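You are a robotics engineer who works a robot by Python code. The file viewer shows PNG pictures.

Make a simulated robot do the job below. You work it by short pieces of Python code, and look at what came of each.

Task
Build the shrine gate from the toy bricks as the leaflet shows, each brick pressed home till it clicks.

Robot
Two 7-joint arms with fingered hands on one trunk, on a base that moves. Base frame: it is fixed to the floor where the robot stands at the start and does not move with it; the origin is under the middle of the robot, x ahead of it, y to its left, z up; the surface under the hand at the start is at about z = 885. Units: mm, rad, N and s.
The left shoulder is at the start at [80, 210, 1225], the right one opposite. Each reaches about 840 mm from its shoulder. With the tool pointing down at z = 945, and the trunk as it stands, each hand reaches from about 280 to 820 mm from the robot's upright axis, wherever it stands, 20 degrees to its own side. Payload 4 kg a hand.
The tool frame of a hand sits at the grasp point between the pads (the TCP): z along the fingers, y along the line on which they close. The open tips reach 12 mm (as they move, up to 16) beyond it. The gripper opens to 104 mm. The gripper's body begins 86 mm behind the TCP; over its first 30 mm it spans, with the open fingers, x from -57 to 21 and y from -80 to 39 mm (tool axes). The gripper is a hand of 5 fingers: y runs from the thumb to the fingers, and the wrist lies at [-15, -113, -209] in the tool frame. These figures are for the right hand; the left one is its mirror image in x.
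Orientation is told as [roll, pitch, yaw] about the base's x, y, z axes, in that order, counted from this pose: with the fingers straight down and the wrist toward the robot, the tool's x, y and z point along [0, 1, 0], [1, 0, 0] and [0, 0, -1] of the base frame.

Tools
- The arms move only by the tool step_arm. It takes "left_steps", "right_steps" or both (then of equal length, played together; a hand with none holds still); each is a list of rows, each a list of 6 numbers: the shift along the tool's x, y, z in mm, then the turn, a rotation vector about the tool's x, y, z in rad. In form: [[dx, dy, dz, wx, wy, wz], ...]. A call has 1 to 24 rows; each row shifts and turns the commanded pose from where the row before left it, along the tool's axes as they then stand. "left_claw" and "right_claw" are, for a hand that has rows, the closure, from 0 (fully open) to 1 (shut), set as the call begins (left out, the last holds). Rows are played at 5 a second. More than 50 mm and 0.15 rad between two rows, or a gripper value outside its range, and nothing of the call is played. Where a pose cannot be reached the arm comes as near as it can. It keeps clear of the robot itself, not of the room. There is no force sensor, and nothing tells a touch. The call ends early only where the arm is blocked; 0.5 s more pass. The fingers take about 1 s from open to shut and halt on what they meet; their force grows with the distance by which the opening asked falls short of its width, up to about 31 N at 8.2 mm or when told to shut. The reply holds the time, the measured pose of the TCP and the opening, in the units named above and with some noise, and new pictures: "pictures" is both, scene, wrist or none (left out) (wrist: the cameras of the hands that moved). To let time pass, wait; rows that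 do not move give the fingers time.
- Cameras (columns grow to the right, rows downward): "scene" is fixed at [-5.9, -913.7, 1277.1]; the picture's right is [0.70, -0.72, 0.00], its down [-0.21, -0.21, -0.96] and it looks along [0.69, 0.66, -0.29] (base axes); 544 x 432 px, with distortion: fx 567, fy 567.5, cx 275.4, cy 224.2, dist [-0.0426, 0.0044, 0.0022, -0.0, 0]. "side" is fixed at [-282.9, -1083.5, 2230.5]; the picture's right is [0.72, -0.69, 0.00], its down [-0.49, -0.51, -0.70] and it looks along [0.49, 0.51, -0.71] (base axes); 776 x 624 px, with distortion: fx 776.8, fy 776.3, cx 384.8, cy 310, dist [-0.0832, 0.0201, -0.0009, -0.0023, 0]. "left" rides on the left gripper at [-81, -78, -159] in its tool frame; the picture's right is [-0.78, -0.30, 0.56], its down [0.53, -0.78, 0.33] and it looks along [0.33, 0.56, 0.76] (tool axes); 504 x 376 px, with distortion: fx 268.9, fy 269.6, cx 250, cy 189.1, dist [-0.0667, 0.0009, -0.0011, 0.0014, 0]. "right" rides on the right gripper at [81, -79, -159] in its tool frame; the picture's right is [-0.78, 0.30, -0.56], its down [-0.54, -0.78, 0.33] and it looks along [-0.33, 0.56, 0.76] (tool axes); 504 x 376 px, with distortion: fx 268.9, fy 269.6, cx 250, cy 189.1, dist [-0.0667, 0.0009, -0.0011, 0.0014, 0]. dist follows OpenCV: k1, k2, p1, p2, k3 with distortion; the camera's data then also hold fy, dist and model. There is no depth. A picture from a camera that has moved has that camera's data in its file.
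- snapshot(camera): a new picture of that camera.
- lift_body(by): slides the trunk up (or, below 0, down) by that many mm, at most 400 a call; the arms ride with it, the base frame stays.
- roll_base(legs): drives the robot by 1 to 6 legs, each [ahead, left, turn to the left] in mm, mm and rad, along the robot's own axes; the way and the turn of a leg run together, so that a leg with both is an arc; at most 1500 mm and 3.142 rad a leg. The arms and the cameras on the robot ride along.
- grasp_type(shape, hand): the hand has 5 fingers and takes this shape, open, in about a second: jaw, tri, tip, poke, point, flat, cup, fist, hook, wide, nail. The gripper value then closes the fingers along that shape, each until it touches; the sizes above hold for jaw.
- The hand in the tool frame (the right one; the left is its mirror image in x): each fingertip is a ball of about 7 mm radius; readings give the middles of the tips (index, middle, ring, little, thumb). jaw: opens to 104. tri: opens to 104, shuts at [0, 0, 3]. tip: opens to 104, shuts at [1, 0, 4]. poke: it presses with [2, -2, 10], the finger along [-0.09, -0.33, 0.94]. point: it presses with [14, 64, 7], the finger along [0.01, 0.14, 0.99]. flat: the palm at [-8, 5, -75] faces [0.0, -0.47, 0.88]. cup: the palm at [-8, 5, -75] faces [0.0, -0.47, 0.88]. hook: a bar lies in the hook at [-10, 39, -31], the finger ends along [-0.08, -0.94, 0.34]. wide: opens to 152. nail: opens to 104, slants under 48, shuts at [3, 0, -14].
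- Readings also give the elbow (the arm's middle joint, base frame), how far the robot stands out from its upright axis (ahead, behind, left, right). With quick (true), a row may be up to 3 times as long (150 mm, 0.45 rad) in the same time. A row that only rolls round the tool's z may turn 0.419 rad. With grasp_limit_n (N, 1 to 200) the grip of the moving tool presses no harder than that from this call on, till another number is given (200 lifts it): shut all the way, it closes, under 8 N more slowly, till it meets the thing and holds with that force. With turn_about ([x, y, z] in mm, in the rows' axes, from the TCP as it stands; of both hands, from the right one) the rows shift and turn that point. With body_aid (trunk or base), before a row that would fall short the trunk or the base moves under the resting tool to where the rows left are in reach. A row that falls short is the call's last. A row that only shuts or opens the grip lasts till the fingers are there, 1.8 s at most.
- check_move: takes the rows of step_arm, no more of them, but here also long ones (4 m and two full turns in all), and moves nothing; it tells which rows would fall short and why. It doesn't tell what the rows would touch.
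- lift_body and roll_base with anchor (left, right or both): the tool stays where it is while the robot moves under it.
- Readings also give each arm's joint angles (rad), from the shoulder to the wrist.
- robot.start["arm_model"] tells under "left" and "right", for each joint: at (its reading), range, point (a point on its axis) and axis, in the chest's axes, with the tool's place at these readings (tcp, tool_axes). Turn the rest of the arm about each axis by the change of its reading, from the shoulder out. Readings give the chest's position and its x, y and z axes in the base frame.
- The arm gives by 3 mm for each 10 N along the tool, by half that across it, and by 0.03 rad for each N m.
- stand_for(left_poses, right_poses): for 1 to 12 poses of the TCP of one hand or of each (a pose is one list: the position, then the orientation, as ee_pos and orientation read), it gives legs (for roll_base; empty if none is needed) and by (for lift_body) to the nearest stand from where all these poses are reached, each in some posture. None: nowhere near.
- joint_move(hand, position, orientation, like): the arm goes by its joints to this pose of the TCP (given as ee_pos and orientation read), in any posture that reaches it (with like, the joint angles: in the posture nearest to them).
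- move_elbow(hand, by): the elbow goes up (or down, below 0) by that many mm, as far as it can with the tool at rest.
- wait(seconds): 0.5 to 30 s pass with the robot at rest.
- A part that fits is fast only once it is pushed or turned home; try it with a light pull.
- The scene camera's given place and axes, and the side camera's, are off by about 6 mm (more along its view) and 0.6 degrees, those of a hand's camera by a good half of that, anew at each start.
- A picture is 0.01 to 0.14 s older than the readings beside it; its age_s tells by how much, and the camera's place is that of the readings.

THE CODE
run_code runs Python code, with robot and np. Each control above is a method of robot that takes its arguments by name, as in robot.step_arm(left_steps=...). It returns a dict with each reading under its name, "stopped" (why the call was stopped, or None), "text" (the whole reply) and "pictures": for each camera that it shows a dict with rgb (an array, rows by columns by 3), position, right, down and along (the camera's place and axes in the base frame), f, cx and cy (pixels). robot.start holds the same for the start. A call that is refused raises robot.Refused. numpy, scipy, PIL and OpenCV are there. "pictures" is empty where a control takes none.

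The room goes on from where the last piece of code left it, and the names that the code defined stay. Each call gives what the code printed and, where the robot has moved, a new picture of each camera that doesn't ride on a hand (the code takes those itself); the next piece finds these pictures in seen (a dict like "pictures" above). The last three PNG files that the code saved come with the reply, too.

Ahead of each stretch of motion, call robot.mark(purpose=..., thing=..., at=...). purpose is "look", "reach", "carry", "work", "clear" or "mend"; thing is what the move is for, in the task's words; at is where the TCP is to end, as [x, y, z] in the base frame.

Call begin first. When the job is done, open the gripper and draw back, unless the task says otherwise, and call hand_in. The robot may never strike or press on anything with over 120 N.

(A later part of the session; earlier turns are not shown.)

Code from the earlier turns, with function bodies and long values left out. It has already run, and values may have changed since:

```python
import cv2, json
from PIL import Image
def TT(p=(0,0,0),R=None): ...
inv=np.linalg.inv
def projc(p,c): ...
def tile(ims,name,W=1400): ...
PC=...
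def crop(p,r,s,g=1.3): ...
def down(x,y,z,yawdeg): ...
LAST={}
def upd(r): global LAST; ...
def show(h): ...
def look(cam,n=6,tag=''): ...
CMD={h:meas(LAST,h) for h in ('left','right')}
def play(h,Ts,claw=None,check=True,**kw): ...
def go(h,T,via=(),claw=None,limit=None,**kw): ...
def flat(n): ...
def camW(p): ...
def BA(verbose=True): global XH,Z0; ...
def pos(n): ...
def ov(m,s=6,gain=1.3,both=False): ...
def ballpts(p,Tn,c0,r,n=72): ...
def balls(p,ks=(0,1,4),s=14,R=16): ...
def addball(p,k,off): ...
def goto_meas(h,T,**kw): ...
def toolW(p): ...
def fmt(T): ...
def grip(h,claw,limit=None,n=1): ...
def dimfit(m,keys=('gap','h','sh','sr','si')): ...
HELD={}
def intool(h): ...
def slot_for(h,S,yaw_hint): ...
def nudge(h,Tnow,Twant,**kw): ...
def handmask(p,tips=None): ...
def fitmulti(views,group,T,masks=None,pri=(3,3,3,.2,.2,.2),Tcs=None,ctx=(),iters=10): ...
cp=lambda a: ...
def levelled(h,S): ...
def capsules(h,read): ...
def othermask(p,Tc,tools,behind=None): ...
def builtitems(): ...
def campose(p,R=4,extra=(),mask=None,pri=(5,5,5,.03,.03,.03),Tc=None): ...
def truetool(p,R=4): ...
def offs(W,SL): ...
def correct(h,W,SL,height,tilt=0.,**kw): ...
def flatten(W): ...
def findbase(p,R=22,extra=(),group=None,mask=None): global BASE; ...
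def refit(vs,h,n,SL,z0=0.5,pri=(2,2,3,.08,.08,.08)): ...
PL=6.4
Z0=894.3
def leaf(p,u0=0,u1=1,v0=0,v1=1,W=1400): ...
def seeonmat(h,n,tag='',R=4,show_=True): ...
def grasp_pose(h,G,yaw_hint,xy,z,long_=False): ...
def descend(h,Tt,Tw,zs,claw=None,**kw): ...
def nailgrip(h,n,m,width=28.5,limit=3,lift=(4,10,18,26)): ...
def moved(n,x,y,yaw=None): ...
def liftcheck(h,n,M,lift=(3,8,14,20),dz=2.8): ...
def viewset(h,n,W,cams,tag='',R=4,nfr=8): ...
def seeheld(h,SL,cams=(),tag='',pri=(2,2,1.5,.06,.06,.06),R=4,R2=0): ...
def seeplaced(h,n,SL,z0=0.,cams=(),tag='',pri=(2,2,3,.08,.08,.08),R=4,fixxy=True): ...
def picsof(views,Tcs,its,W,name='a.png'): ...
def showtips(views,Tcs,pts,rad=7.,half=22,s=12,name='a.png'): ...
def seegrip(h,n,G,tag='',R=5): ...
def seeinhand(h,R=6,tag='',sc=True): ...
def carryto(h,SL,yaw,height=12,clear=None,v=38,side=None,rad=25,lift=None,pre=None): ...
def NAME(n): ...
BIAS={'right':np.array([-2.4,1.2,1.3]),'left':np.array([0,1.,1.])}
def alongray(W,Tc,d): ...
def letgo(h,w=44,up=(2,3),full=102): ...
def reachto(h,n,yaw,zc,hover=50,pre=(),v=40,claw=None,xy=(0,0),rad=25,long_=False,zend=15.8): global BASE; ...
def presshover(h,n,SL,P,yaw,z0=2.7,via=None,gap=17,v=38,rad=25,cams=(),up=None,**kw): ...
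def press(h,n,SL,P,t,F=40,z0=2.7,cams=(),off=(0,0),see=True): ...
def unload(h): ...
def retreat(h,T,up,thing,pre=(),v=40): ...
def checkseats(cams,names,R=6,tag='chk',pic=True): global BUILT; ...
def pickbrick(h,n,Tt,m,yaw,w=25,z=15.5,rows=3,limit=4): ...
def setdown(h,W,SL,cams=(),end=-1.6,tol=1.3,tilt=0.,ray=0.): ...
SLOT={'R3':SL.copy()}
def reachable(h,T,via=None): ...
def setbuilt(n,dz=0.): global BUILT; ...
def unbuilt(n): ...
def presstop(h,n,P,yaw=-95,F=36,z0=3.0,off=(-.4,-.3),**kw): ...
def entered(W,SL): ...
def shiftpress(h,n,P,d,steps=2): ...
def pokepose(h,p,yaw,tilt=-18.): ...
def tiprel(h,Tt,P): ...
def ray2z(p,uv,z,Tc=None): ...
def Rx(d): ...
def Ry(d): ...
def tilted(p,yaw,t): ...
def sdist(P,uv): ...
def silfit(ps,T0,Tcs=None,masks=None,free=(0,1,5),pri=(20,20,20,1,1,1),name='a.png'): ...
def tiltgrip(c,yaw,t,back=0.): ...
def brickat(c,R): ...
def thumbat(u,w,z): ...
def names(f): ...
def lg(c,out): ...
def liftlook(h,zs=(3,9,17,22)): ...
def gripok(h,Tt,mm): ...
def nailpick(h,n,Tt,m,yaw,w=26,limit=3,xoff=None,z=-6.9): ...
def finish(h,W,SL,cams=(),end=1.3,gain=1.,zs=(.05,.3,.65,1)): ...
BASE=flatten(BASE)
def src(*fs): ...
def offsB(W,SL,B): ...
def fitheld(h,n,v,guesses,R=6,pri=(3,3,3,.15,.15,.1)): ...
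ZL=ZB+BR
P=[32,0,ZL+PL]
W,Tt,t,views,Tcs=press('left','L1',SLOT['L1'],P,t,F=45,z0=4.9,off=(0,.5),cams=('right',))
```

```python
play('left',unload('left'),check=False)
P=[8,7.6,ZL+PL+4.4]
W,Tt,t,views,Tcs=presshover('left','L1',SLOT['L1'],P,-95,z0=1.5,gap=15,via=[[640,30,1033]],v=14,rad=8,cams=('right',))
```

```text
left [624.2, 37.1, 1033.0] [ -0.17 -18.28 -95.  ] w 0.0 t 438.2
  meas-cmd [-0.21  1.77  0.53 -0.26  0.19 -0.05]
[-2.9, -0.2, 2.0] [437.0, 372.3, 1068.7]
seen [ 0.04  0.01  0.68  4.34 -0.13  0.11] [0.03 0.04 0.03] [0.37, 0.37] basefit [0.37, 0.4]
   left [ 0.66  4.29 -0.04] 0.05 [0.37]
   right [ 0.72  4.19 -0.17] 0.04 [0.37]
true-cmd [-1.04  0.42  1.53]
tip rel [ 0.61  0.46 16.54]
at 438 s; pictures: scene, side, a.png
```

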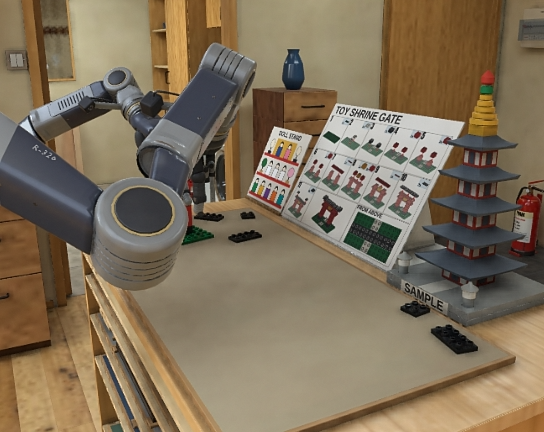

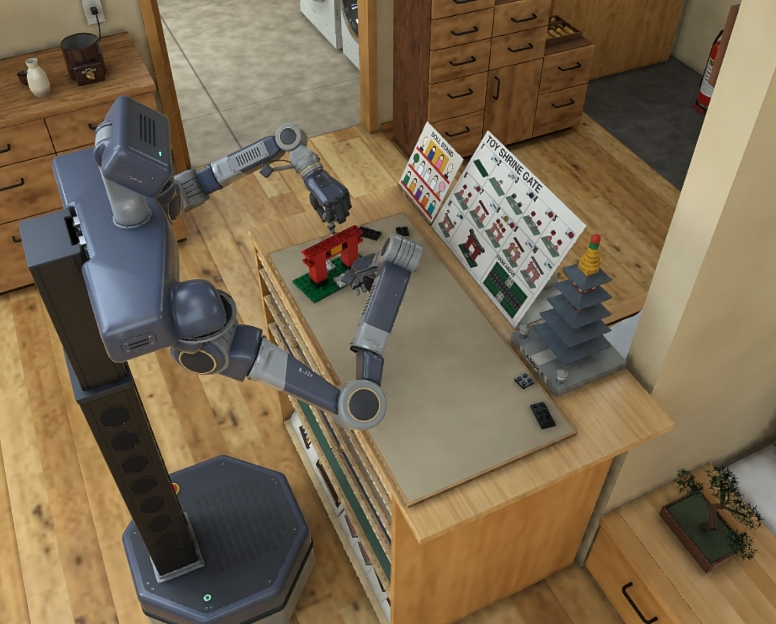

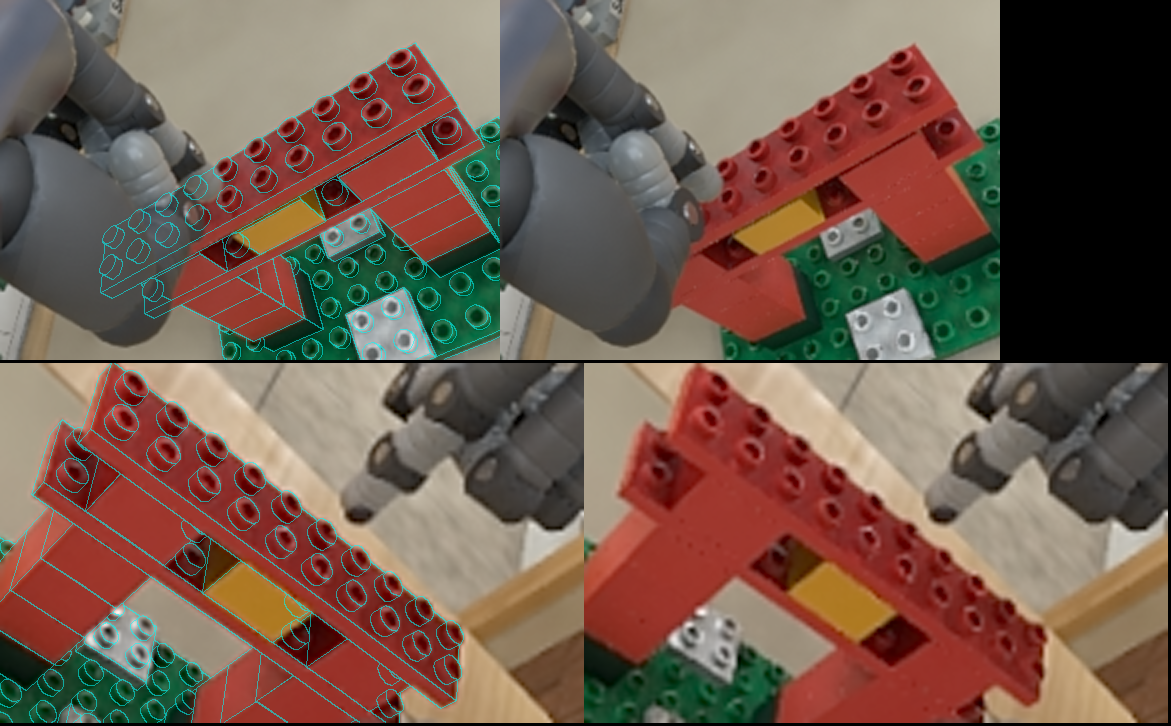

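```python
W,Tt,t,views,Tcs=press('left','L1',SLOT['L1'],P,t,F=46,z0=1.5,off=(0,.6),cams=('right',))
```

```text
left [622.3, 36.0, 1022.4] [  0.29 -19.37 -95.  ] w 0.0 t 440.5
  meas-cmd [-1.34  2.5  17.25 -1.38 -0.15  0.1 ]
seen [ 0.06 -0.16  0.07 -0.02  0.09  0.12] [0.03 0.04 0.03] [0.38, 0.41] basefit [0.37, 0.42]
   left [0.17 0.02 0.2 ] 0.04 [0.38]
   right [ 0.08 -0.15  0.08] 0.05 [0.41]
true-cmd [-2.08  1.5  17.45]
tip rel [-1.1  -0.51  5.15]
at 440 s; pictures: scene, side, a.png
```

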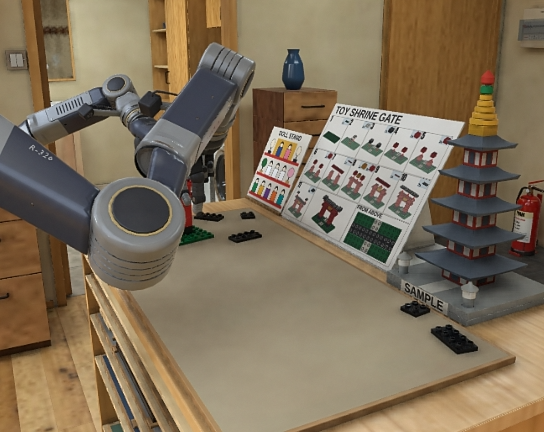

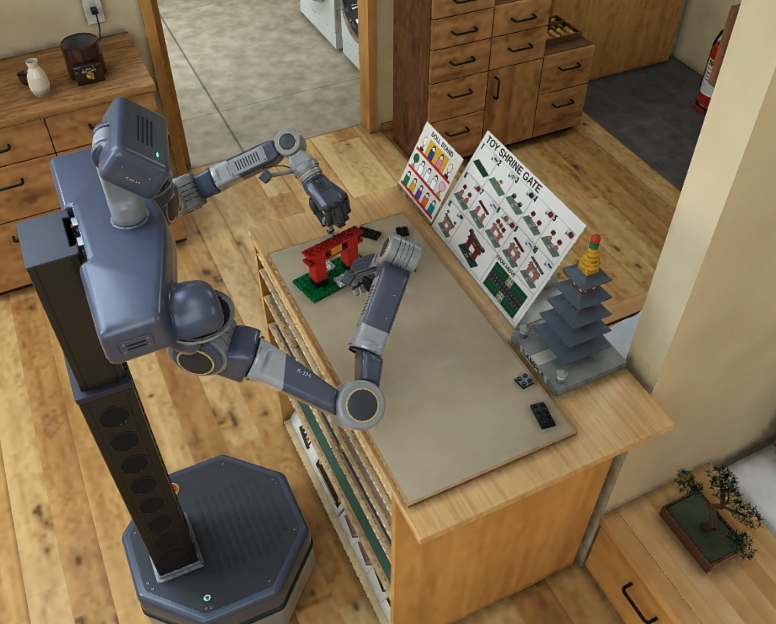

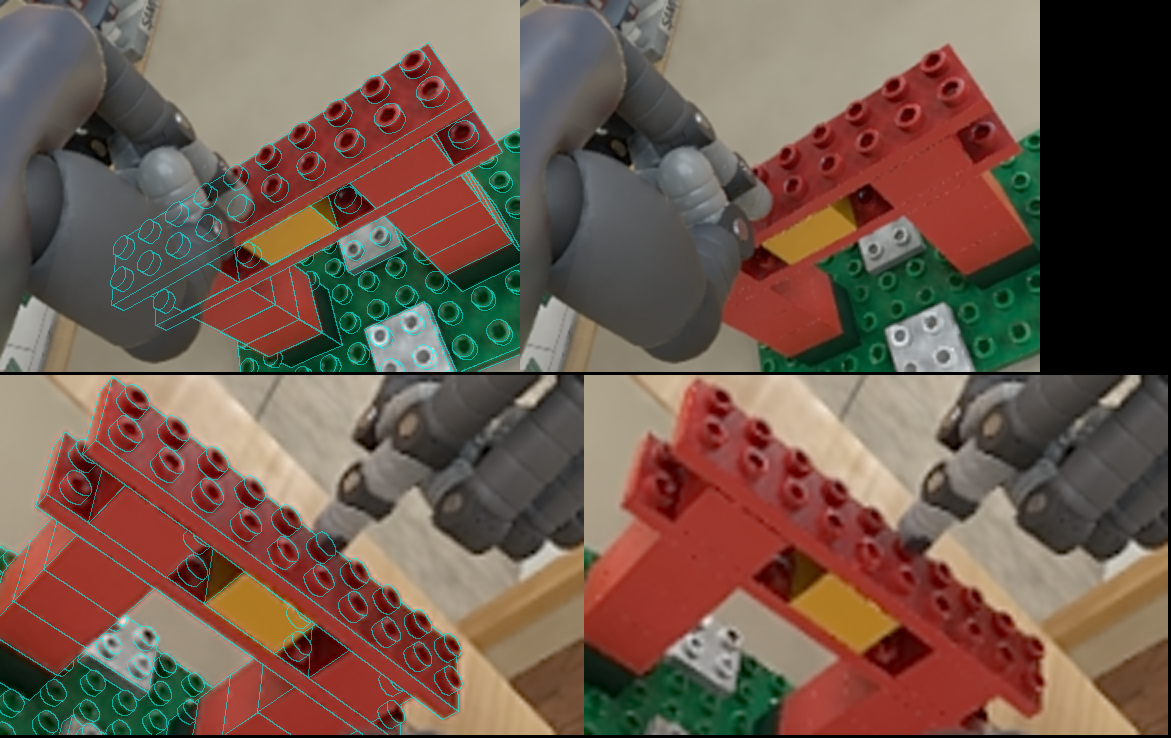

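```python
setbuilt('L1')
s=look('scene',12); vr=look('right',2); pc=camW(vr)[:3,3]
c=projc(s,(inv(camW(s))@np.r_[pc,1])[:3]); print(pc,c,np.linalg.norm(pc-camW(s)[:3,3]))
roi=[int(c[0])-35,int(c[1])-35,int(c[0])+45,int(c[1])+35]; im=crop(s,roi,10,g=1.8).copy()
for dz in(0,-10,-20,-30):
    q=projc(s,(inv(camW(s))@np.r_[pc+[0,0,dz],1])[:3]); cv2.circle(im,(int((q[0]-roi[0]+.5)*10),int((q[1]-roi[1]+.5)*10)),4,(0,255,255),-1)
Image.fromarray(im).save('a.png')
```

```text
[ 427.75904491 -241.18268864 1194.76161736] [150.39188202 109.77758784] 811.160692605236
at 440 s; pictures: a.png
```

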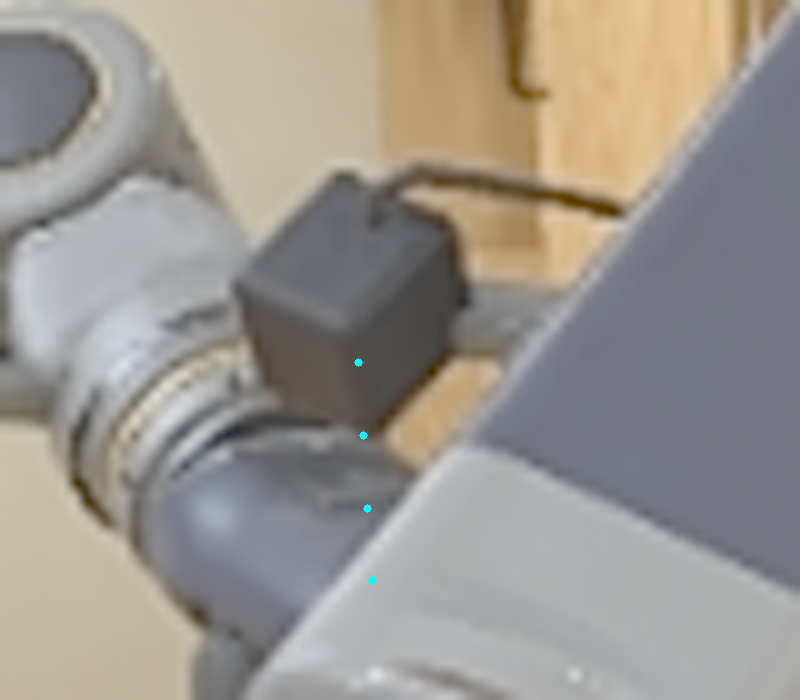

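```python
def reachvia(h,n,yaw,via,hover=42,v=36,claw=1-41/104,rad=25,turn=(.1,.95),long_=True):
    global BASE
    T=grasp_pose(h,flat(n),yaw,(0,0),Z0+hover,long_); T[:3,3]-=BIAS[h]
    robot.mark(purpose='reach',thing=NAME(n),at=[float(T[0,3]),float(T[1,3]),float(Z0-6.9)])
    r=go(h,T,via=via,rad=rad,v=v,claw=claw,turn=turn); print(r[h+'_fingertips'][0],r[h+'_fingertips'][4],r[h+'_elbow'])
    v_,Tt,m=seeonmat(h,n,tag='pre'+n); BASE=flatten(BASE)
    tile([ov(m,8 if PC[n][0]<3 else 5,both=True),crop(v_,[0,0,504,376],2)],'b.png'); return v_,Tt,m
r=retreat('left',down(650,12,1056,-96),1050,NAME('L1'),v=30)
robot.mark(purpose='reach',thing=NAME('K4b'),at=[747.,-81.,888.])
upd(robot.grasp_type(shape='nail',hand='left')); show('left')
vs=checkseats(['right'],['L1','R7','Y','R8'],R=8)
v,Tt,m=reachvia('left','K4b',-99,[[742,-74,1040]],rad=40)
```

```text
left [649.6, 13.7, 1058.1] [  0.    -0.17 -96.03] w 0.0 t 443.5
[500.7, 340.2, 1151.6]
left [649.5, 13.7, 1058.1] [  0.    -0.29 -96.03] w 90.7 t 444.4
BASE [613.19  27.88 894.51  -0.2    0.13  -5.75] 0.4
   right L1 [-0.05 -0.04  0.05] 0.05 [0.38]
   right R7 [0.12 0.41 0.05] 0.43 [0.24]
   right Y [-0.09  0.39 -0.23] 0.28 [0.31]
   right R8 [-0.07 -0.39  0.25] 0.33 [0.41]
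left [747.6, -81.3, 937.9] [ -0.06  -0.17 -99.01] w 42.0 t 446.6
  meas-cmd [ 0.07 -0.22  2.29 -0.16  0.08 -0.19]
[-0.8, 27.8, -14.3] [-1.4, -29.3, -15.4] [534.7, 213.1, 1136.0]
K4b [745.65 -81.08 895.12  -0.05  -0.04  -8.91] 0.35 in tool [  -0.96   -1.51   43.06 -179.82    0.02    0.23] true-cmd [-1.14 -1.46  2.58] [('K4b', 0.7)]
at 447 s; pictures: scene, side, a.png, b.png
```

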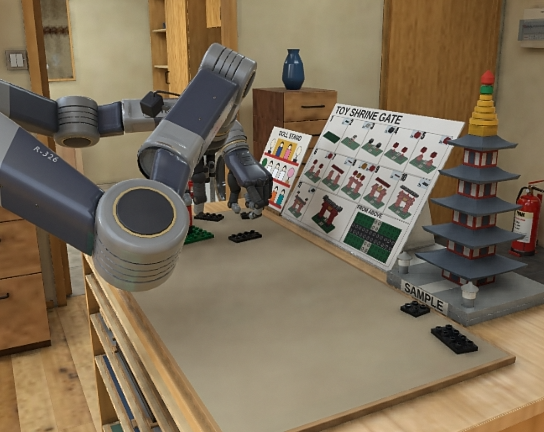

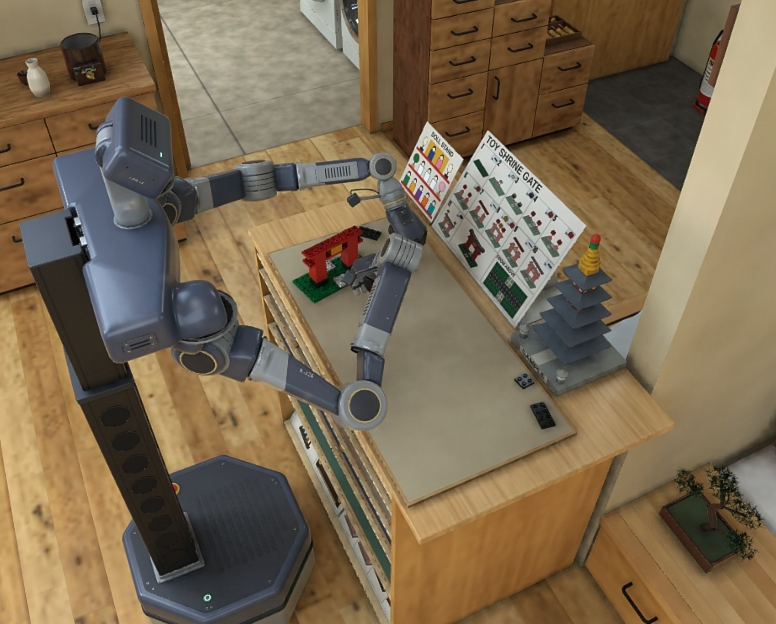

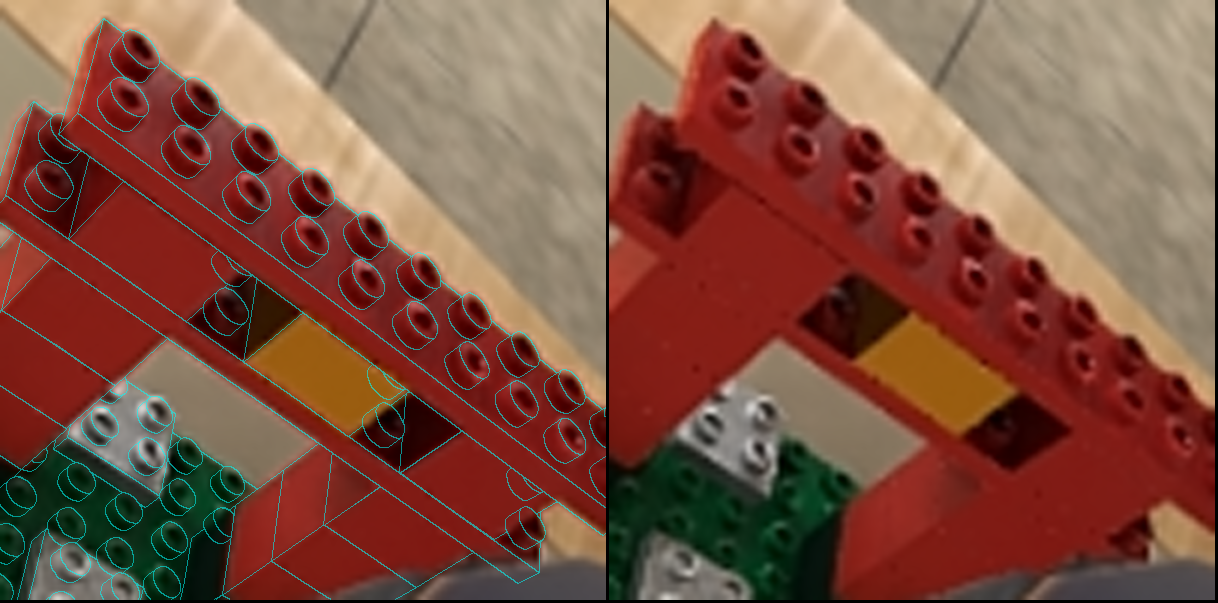

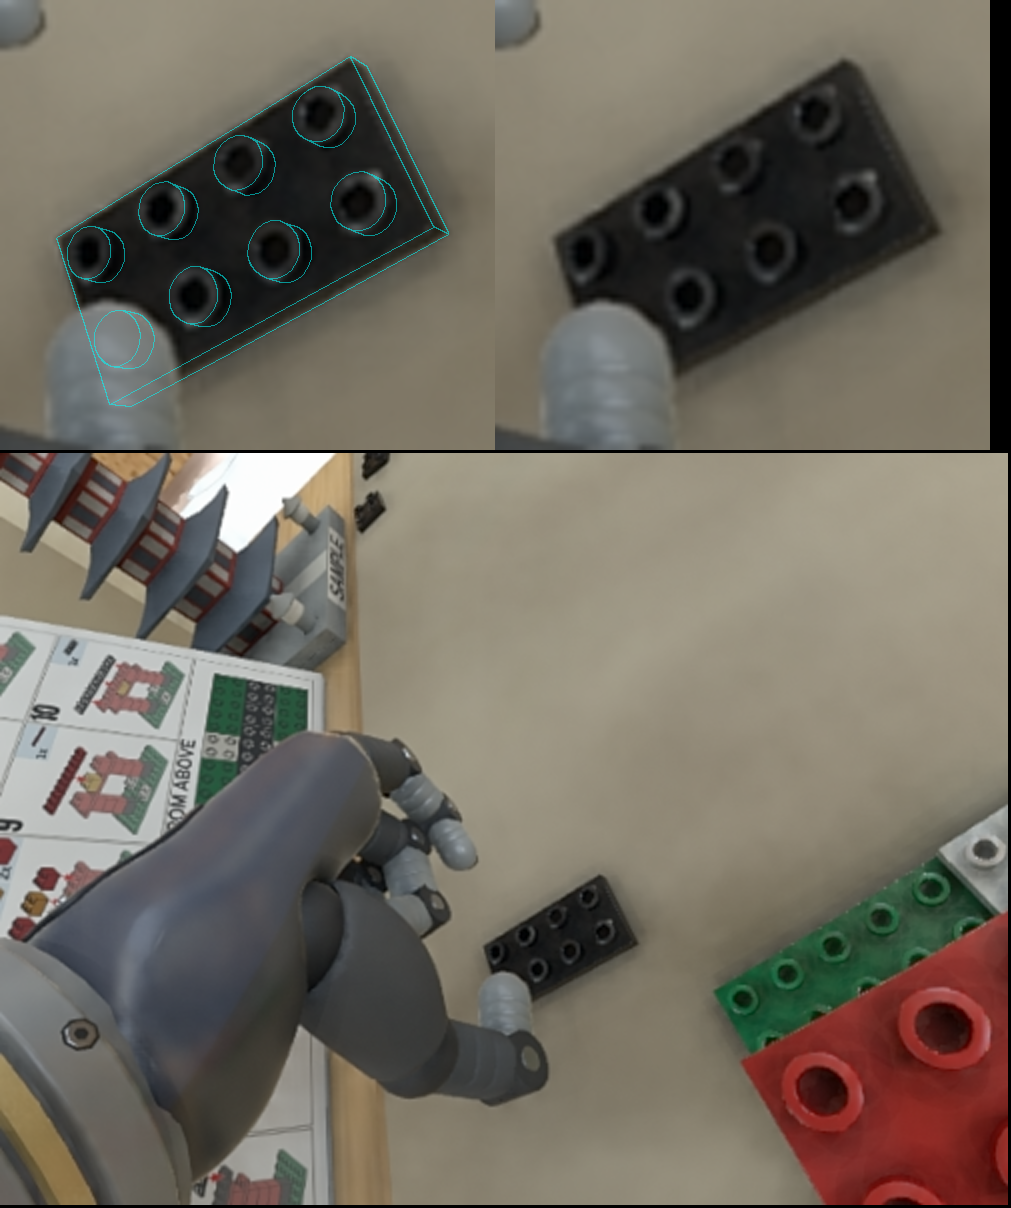

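```python
v,Tt,mm=nailpick('left','K4b',Tt,m,-99,xoff=-1.0)
q=fmt(inv(Tt)@mm['W']); print(q)
if 25<LAST['left_grip_width']<32 and abs(q[0]+1)<2.5:
    robot.mark(purpose='carry',thing=NAME('K4b'),at=[613.,28.,1012.])
    v,Tt,mm=liftcheck('left','K4b',HELD['left'][1],lift=(2,5,10,16,21),dz=2.5)
```

```text
left [745.2, -81.9, 888.1] [  0.    -0.29 -99.01] w 41.6 t 448.0
[-0.8, 27.8, -14.3] [-0.7, -27.4, -15.6] [-2.51 -1.73  2.45 -0.51  0.07  0.04]
left [746.4, -80.5, 888.2] [ -0.06  -0.17 -99.01] w 28.5 t 449.5
  tips [[-2.3, 19.8, -13.5], [9.5, -3.8, -52.5]] [-2.4, -23.4, -14.7] err [-1.31 -0.33  2.55 -0.39  0.11  0.04]
held [ -0.28  -1.74  -6.26 179.77   0.67   0.69] 0.45 [0.1  0.12 0.19] moved [-1.1   2.05  0.   -0.53 -0.68 -0.52]
[ -0.28  -1.74  -6.26 179.77   0.67   0.69]
left [747.3, -80.8, 908.0] [ -0.06  -0.17 -99.01] w 27.9 t 450.9
[-2.8, 19.2, -13.3] [-2.4, -23.4, -14.7]
held [  -0.55   -1.64   -4.78 -178.87    1.71    1.49] 0.4 [0.12 0.12 0.21]
at 451 s; pictures: scene, side, a.png
```

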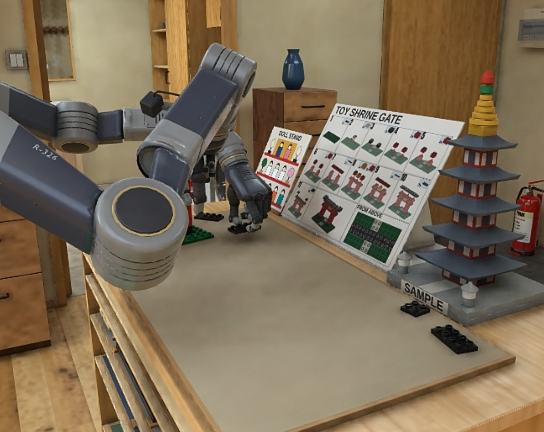

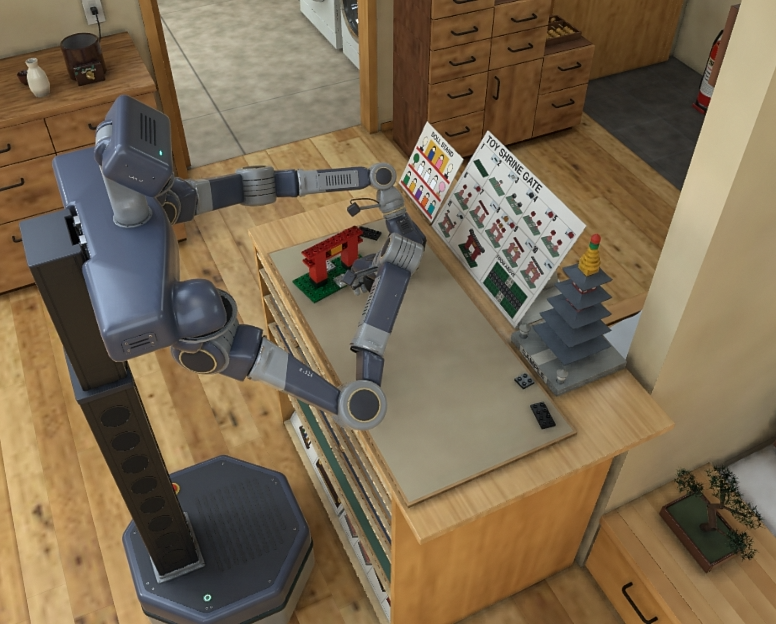

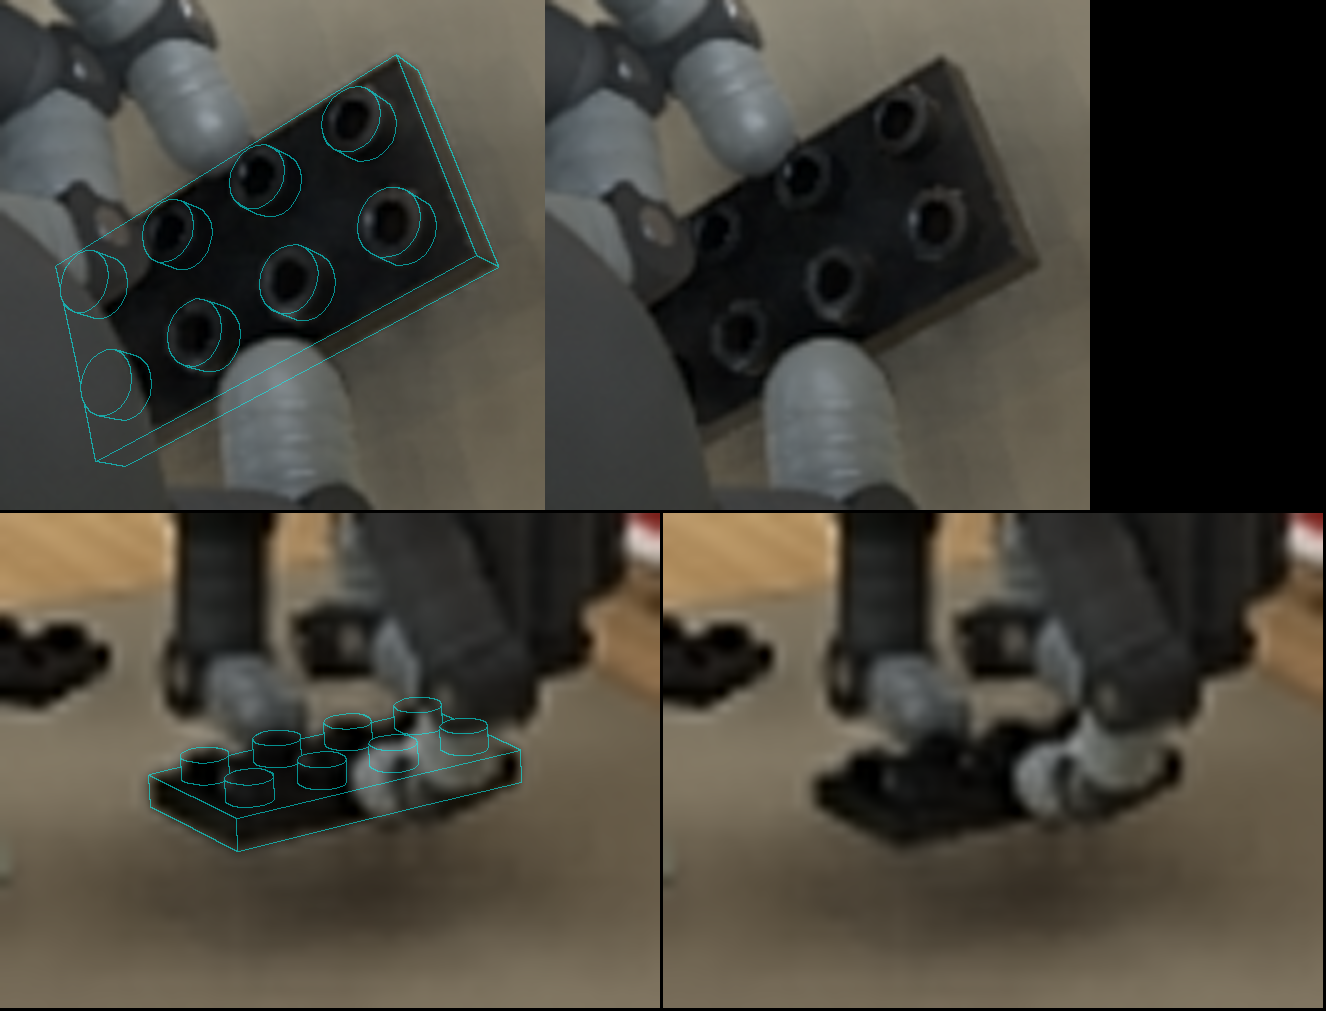

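```python
ZK=ZL+PL
SL=carryto('left',TT([0,0,ZK]),-96,height=11,clear=1024,lift=985,pre=[[716,-66,1026]],v=30,rad=30)
W,Tt,views,Tcs=seeheld('left',SL,cams=('right',),tag='K4bh',R2=5)
```

```text
left [614.7, 27.3, 1016.6] [ -0.06  -0.06 -94.65] w 27.9 t 453.5
  meas-cmd [-0.62  1.1   1.56 -0.05  0.06 -0.39]
[[-3.1, 18.6, -14.2], [9.3, -4.5, -52.9]] [-2.4, -23.4, -14.7] [471.9, 366.4, 1118.1]
predicted [ 0.78  1.16 11.11  0.93 -1.57 -0.26] basefit [0.37, 0.43]
seen [ 0.58  1.73 11.79  1.35 -2.21 -0.14] [0.05 0.06 0.08] [0.29, 0.37] in tool [  -0.75   -2.21   -5.46 -178.44    2.34    1.37]
true-cmd [-0.83  1.06  1.61]
at 454 s; pictures: scene, side, a.png
```

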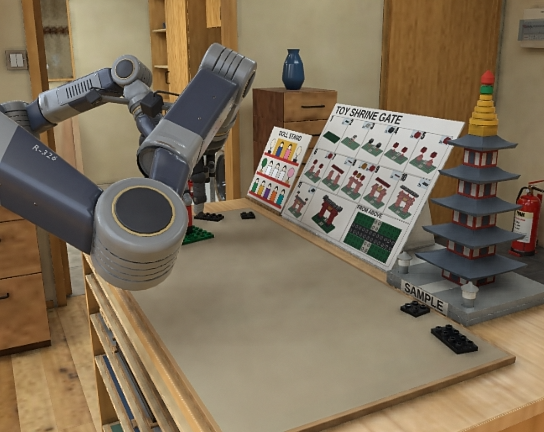

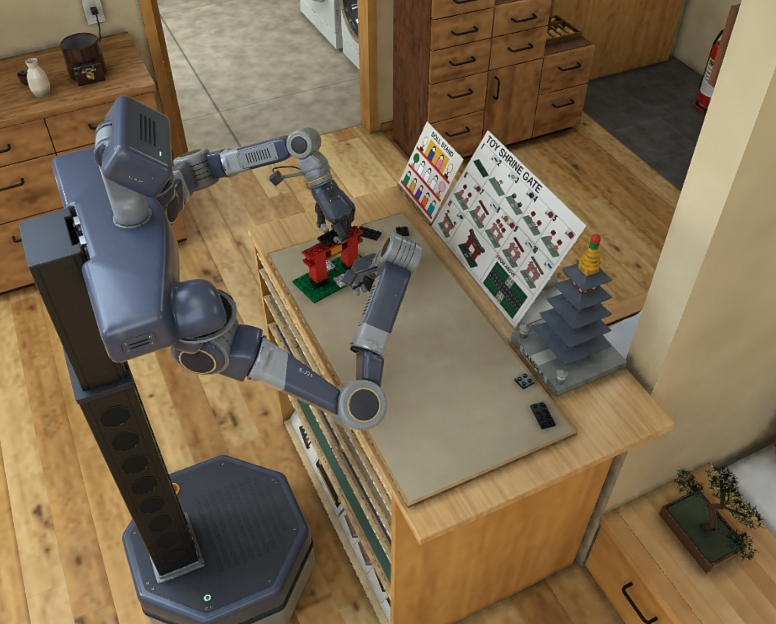

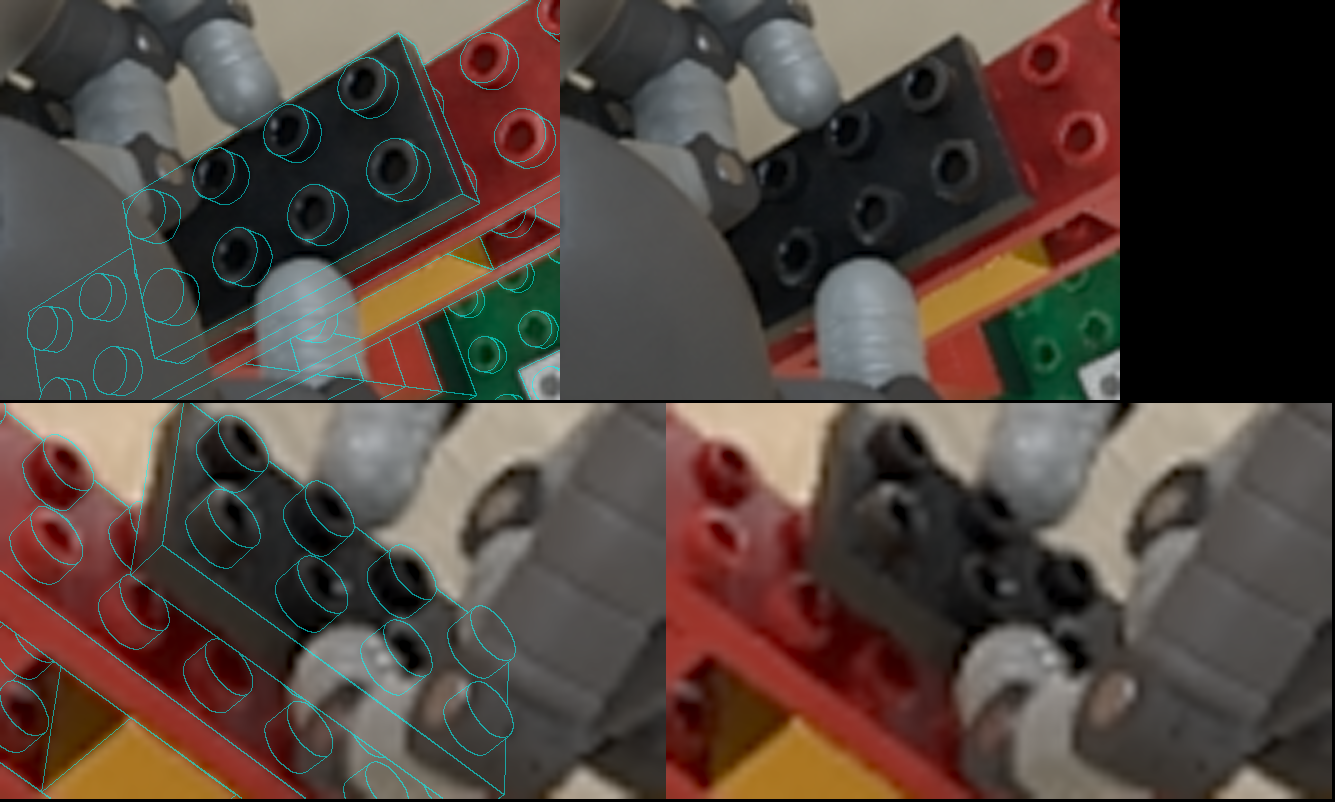

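```python
W,Tt,views,Tcs=setdown('left',W,SL,cams=('right',),end=1.2,tilt=.8)
SLOT['K4b']=SL.copy(); ok=entered(W,SL)
```

```text
left [613.9, 24.7, 1010.3] [ -1.89  -1.2  -94.08] w 27.9 t 454.5
predicted [ 0.06 -0.04  6.08  0.02 -0.43  0.38] basefit [0.38, 0.42]
seen [ 0.19 -0.23  5.81 -0.17 -0.39  0.39] [0.05 0.05 0.07] [0.29, 0.33] in tool [  -0.62   -2.03   -5.2  -178.63    2.3     1.36]
true-cmd [-0.71  1.01  2.11]
left [612.4, 25.0, 1007.3] [ -1.89  -1.2  -93.97] w 27.9 t 455.6
[[-3.1, 18.6, -14.2], [9.3, -4.5, -52.9]] [-2.4, -23.4, -14.7] [-1.82  0.4   3.05 -0.16  0.11  0.16]
seen [ 0.45  0.36  3.35 -0.98 -0.39  0.4 ] [0.05 0.05 0.08] [0.28, 0.35] basefit [0.39, 0.42]
   left [ 2.82 -1.05  0.59] 0.05 [0.31]
   right [3.4  0.22 0.05] 0.13 [0.35]
true-cmd [-0.57  1.57  3.64]
in tool [  -0.31   -1.85   -5.83 -179.19    2.29    1.4 ]
entered
at 456 s; pictures: scene, side, a.png
```

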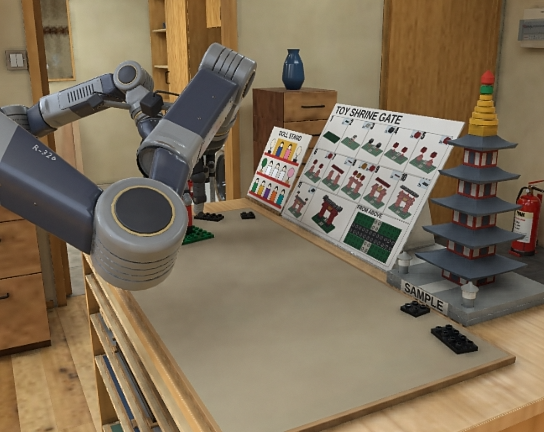

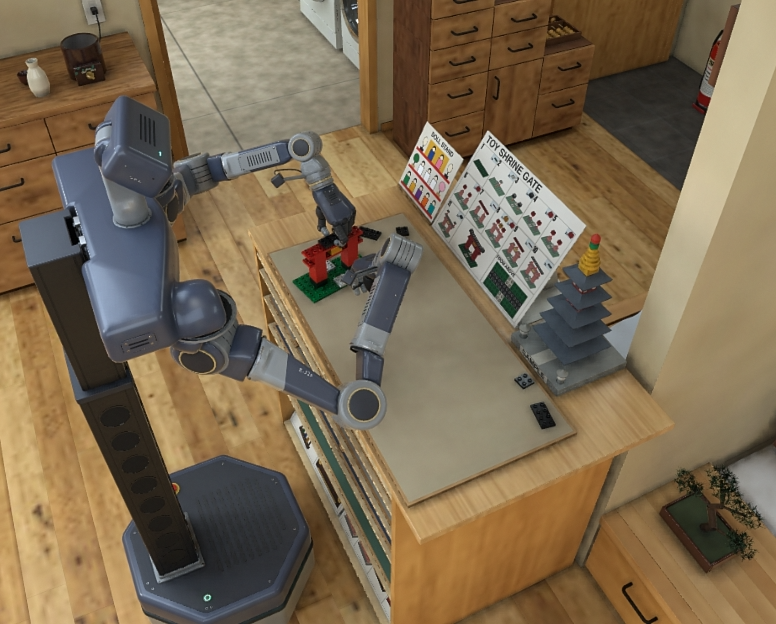

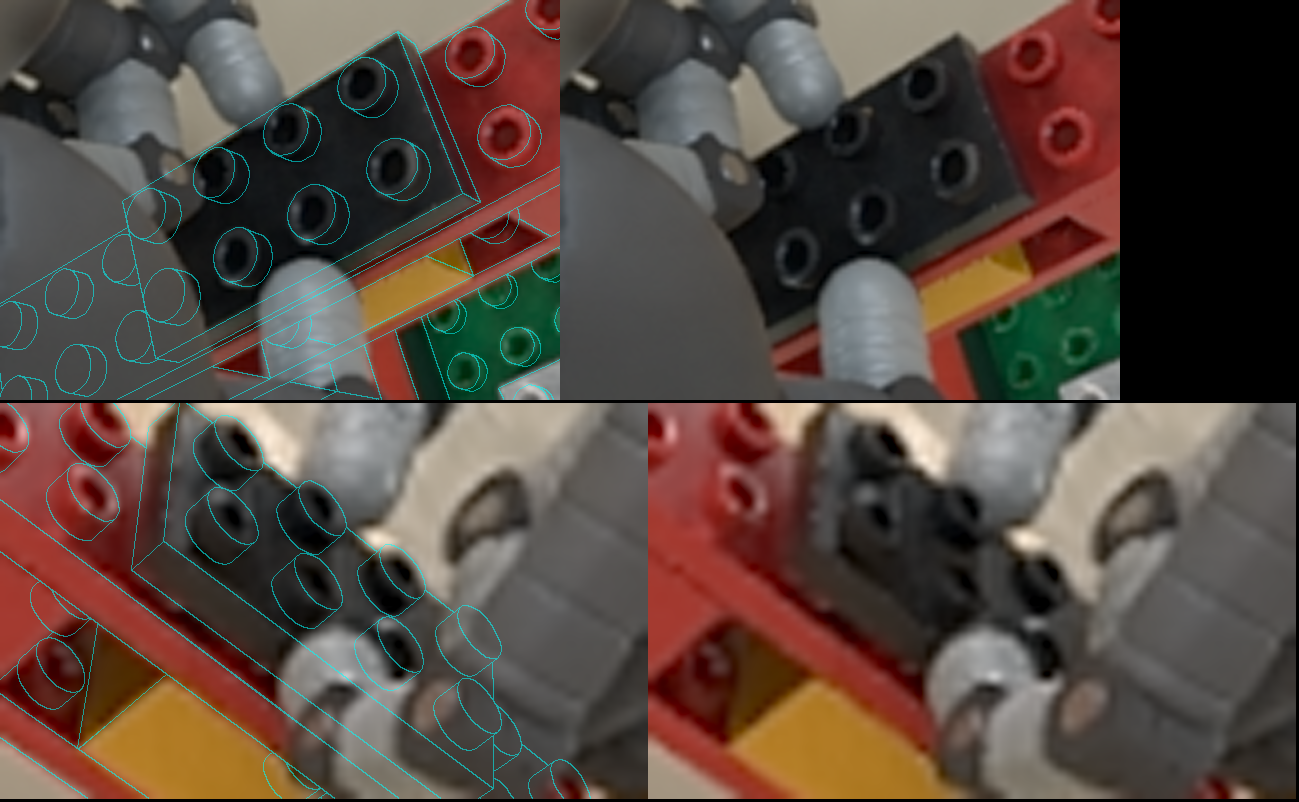

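```python
letgo('left',w=42,up=(1.5,2,2),full=104); setbuilt('K4b',3.3)
C=CMD['left']
v,Tt,m=reachvia('left','K4a',22,[[C[0,3],C[1,3],1046],[700,75,1042],[778,92,1000]],rad=30,turn=(.12,.95),hover=42)
vs=checkseats(['right'],['K4b'],R=8)
tile([crop(vs[0],[200,0,504,200],4),crop(look('side',8),[280,130,470,320],5)],'c.png')
```

```text
left [612.0, 25.1, 1007.5] [ -1.89  -1.2  -94.08] w 41.9 t 456.7
left [787.8, 88.8, 936.2] [-0.17  0.29 21.66] w 41.9 t 461.4
  meas-cmd [-0.45 -0.04  0.58 -0.27  0.2  -0.46]
[-2.2, 27.8, -13.4] [-1.1, -27.7, -15.6] [506.3, 310.6, 1122.6]
K4a [786.44  88.89 895.08   0.02   0.03 -67.68] 0.39 in tool [   0.07   -2.9    41.67 -179.86   -0.31  179.6 ] true-cmd [0.91 1.28 1.13] [('K4a', 1.0), ('K2a', 1.7)]
BASE [612.97  27.51 894.77  -0.08   0.17  -5.63] 0.43
   right K4b [ 0.09 -0.3   0.38] 0.08 [0.36]
at 461 s; pictures: scene, side, b.png, a.png, c.png
```

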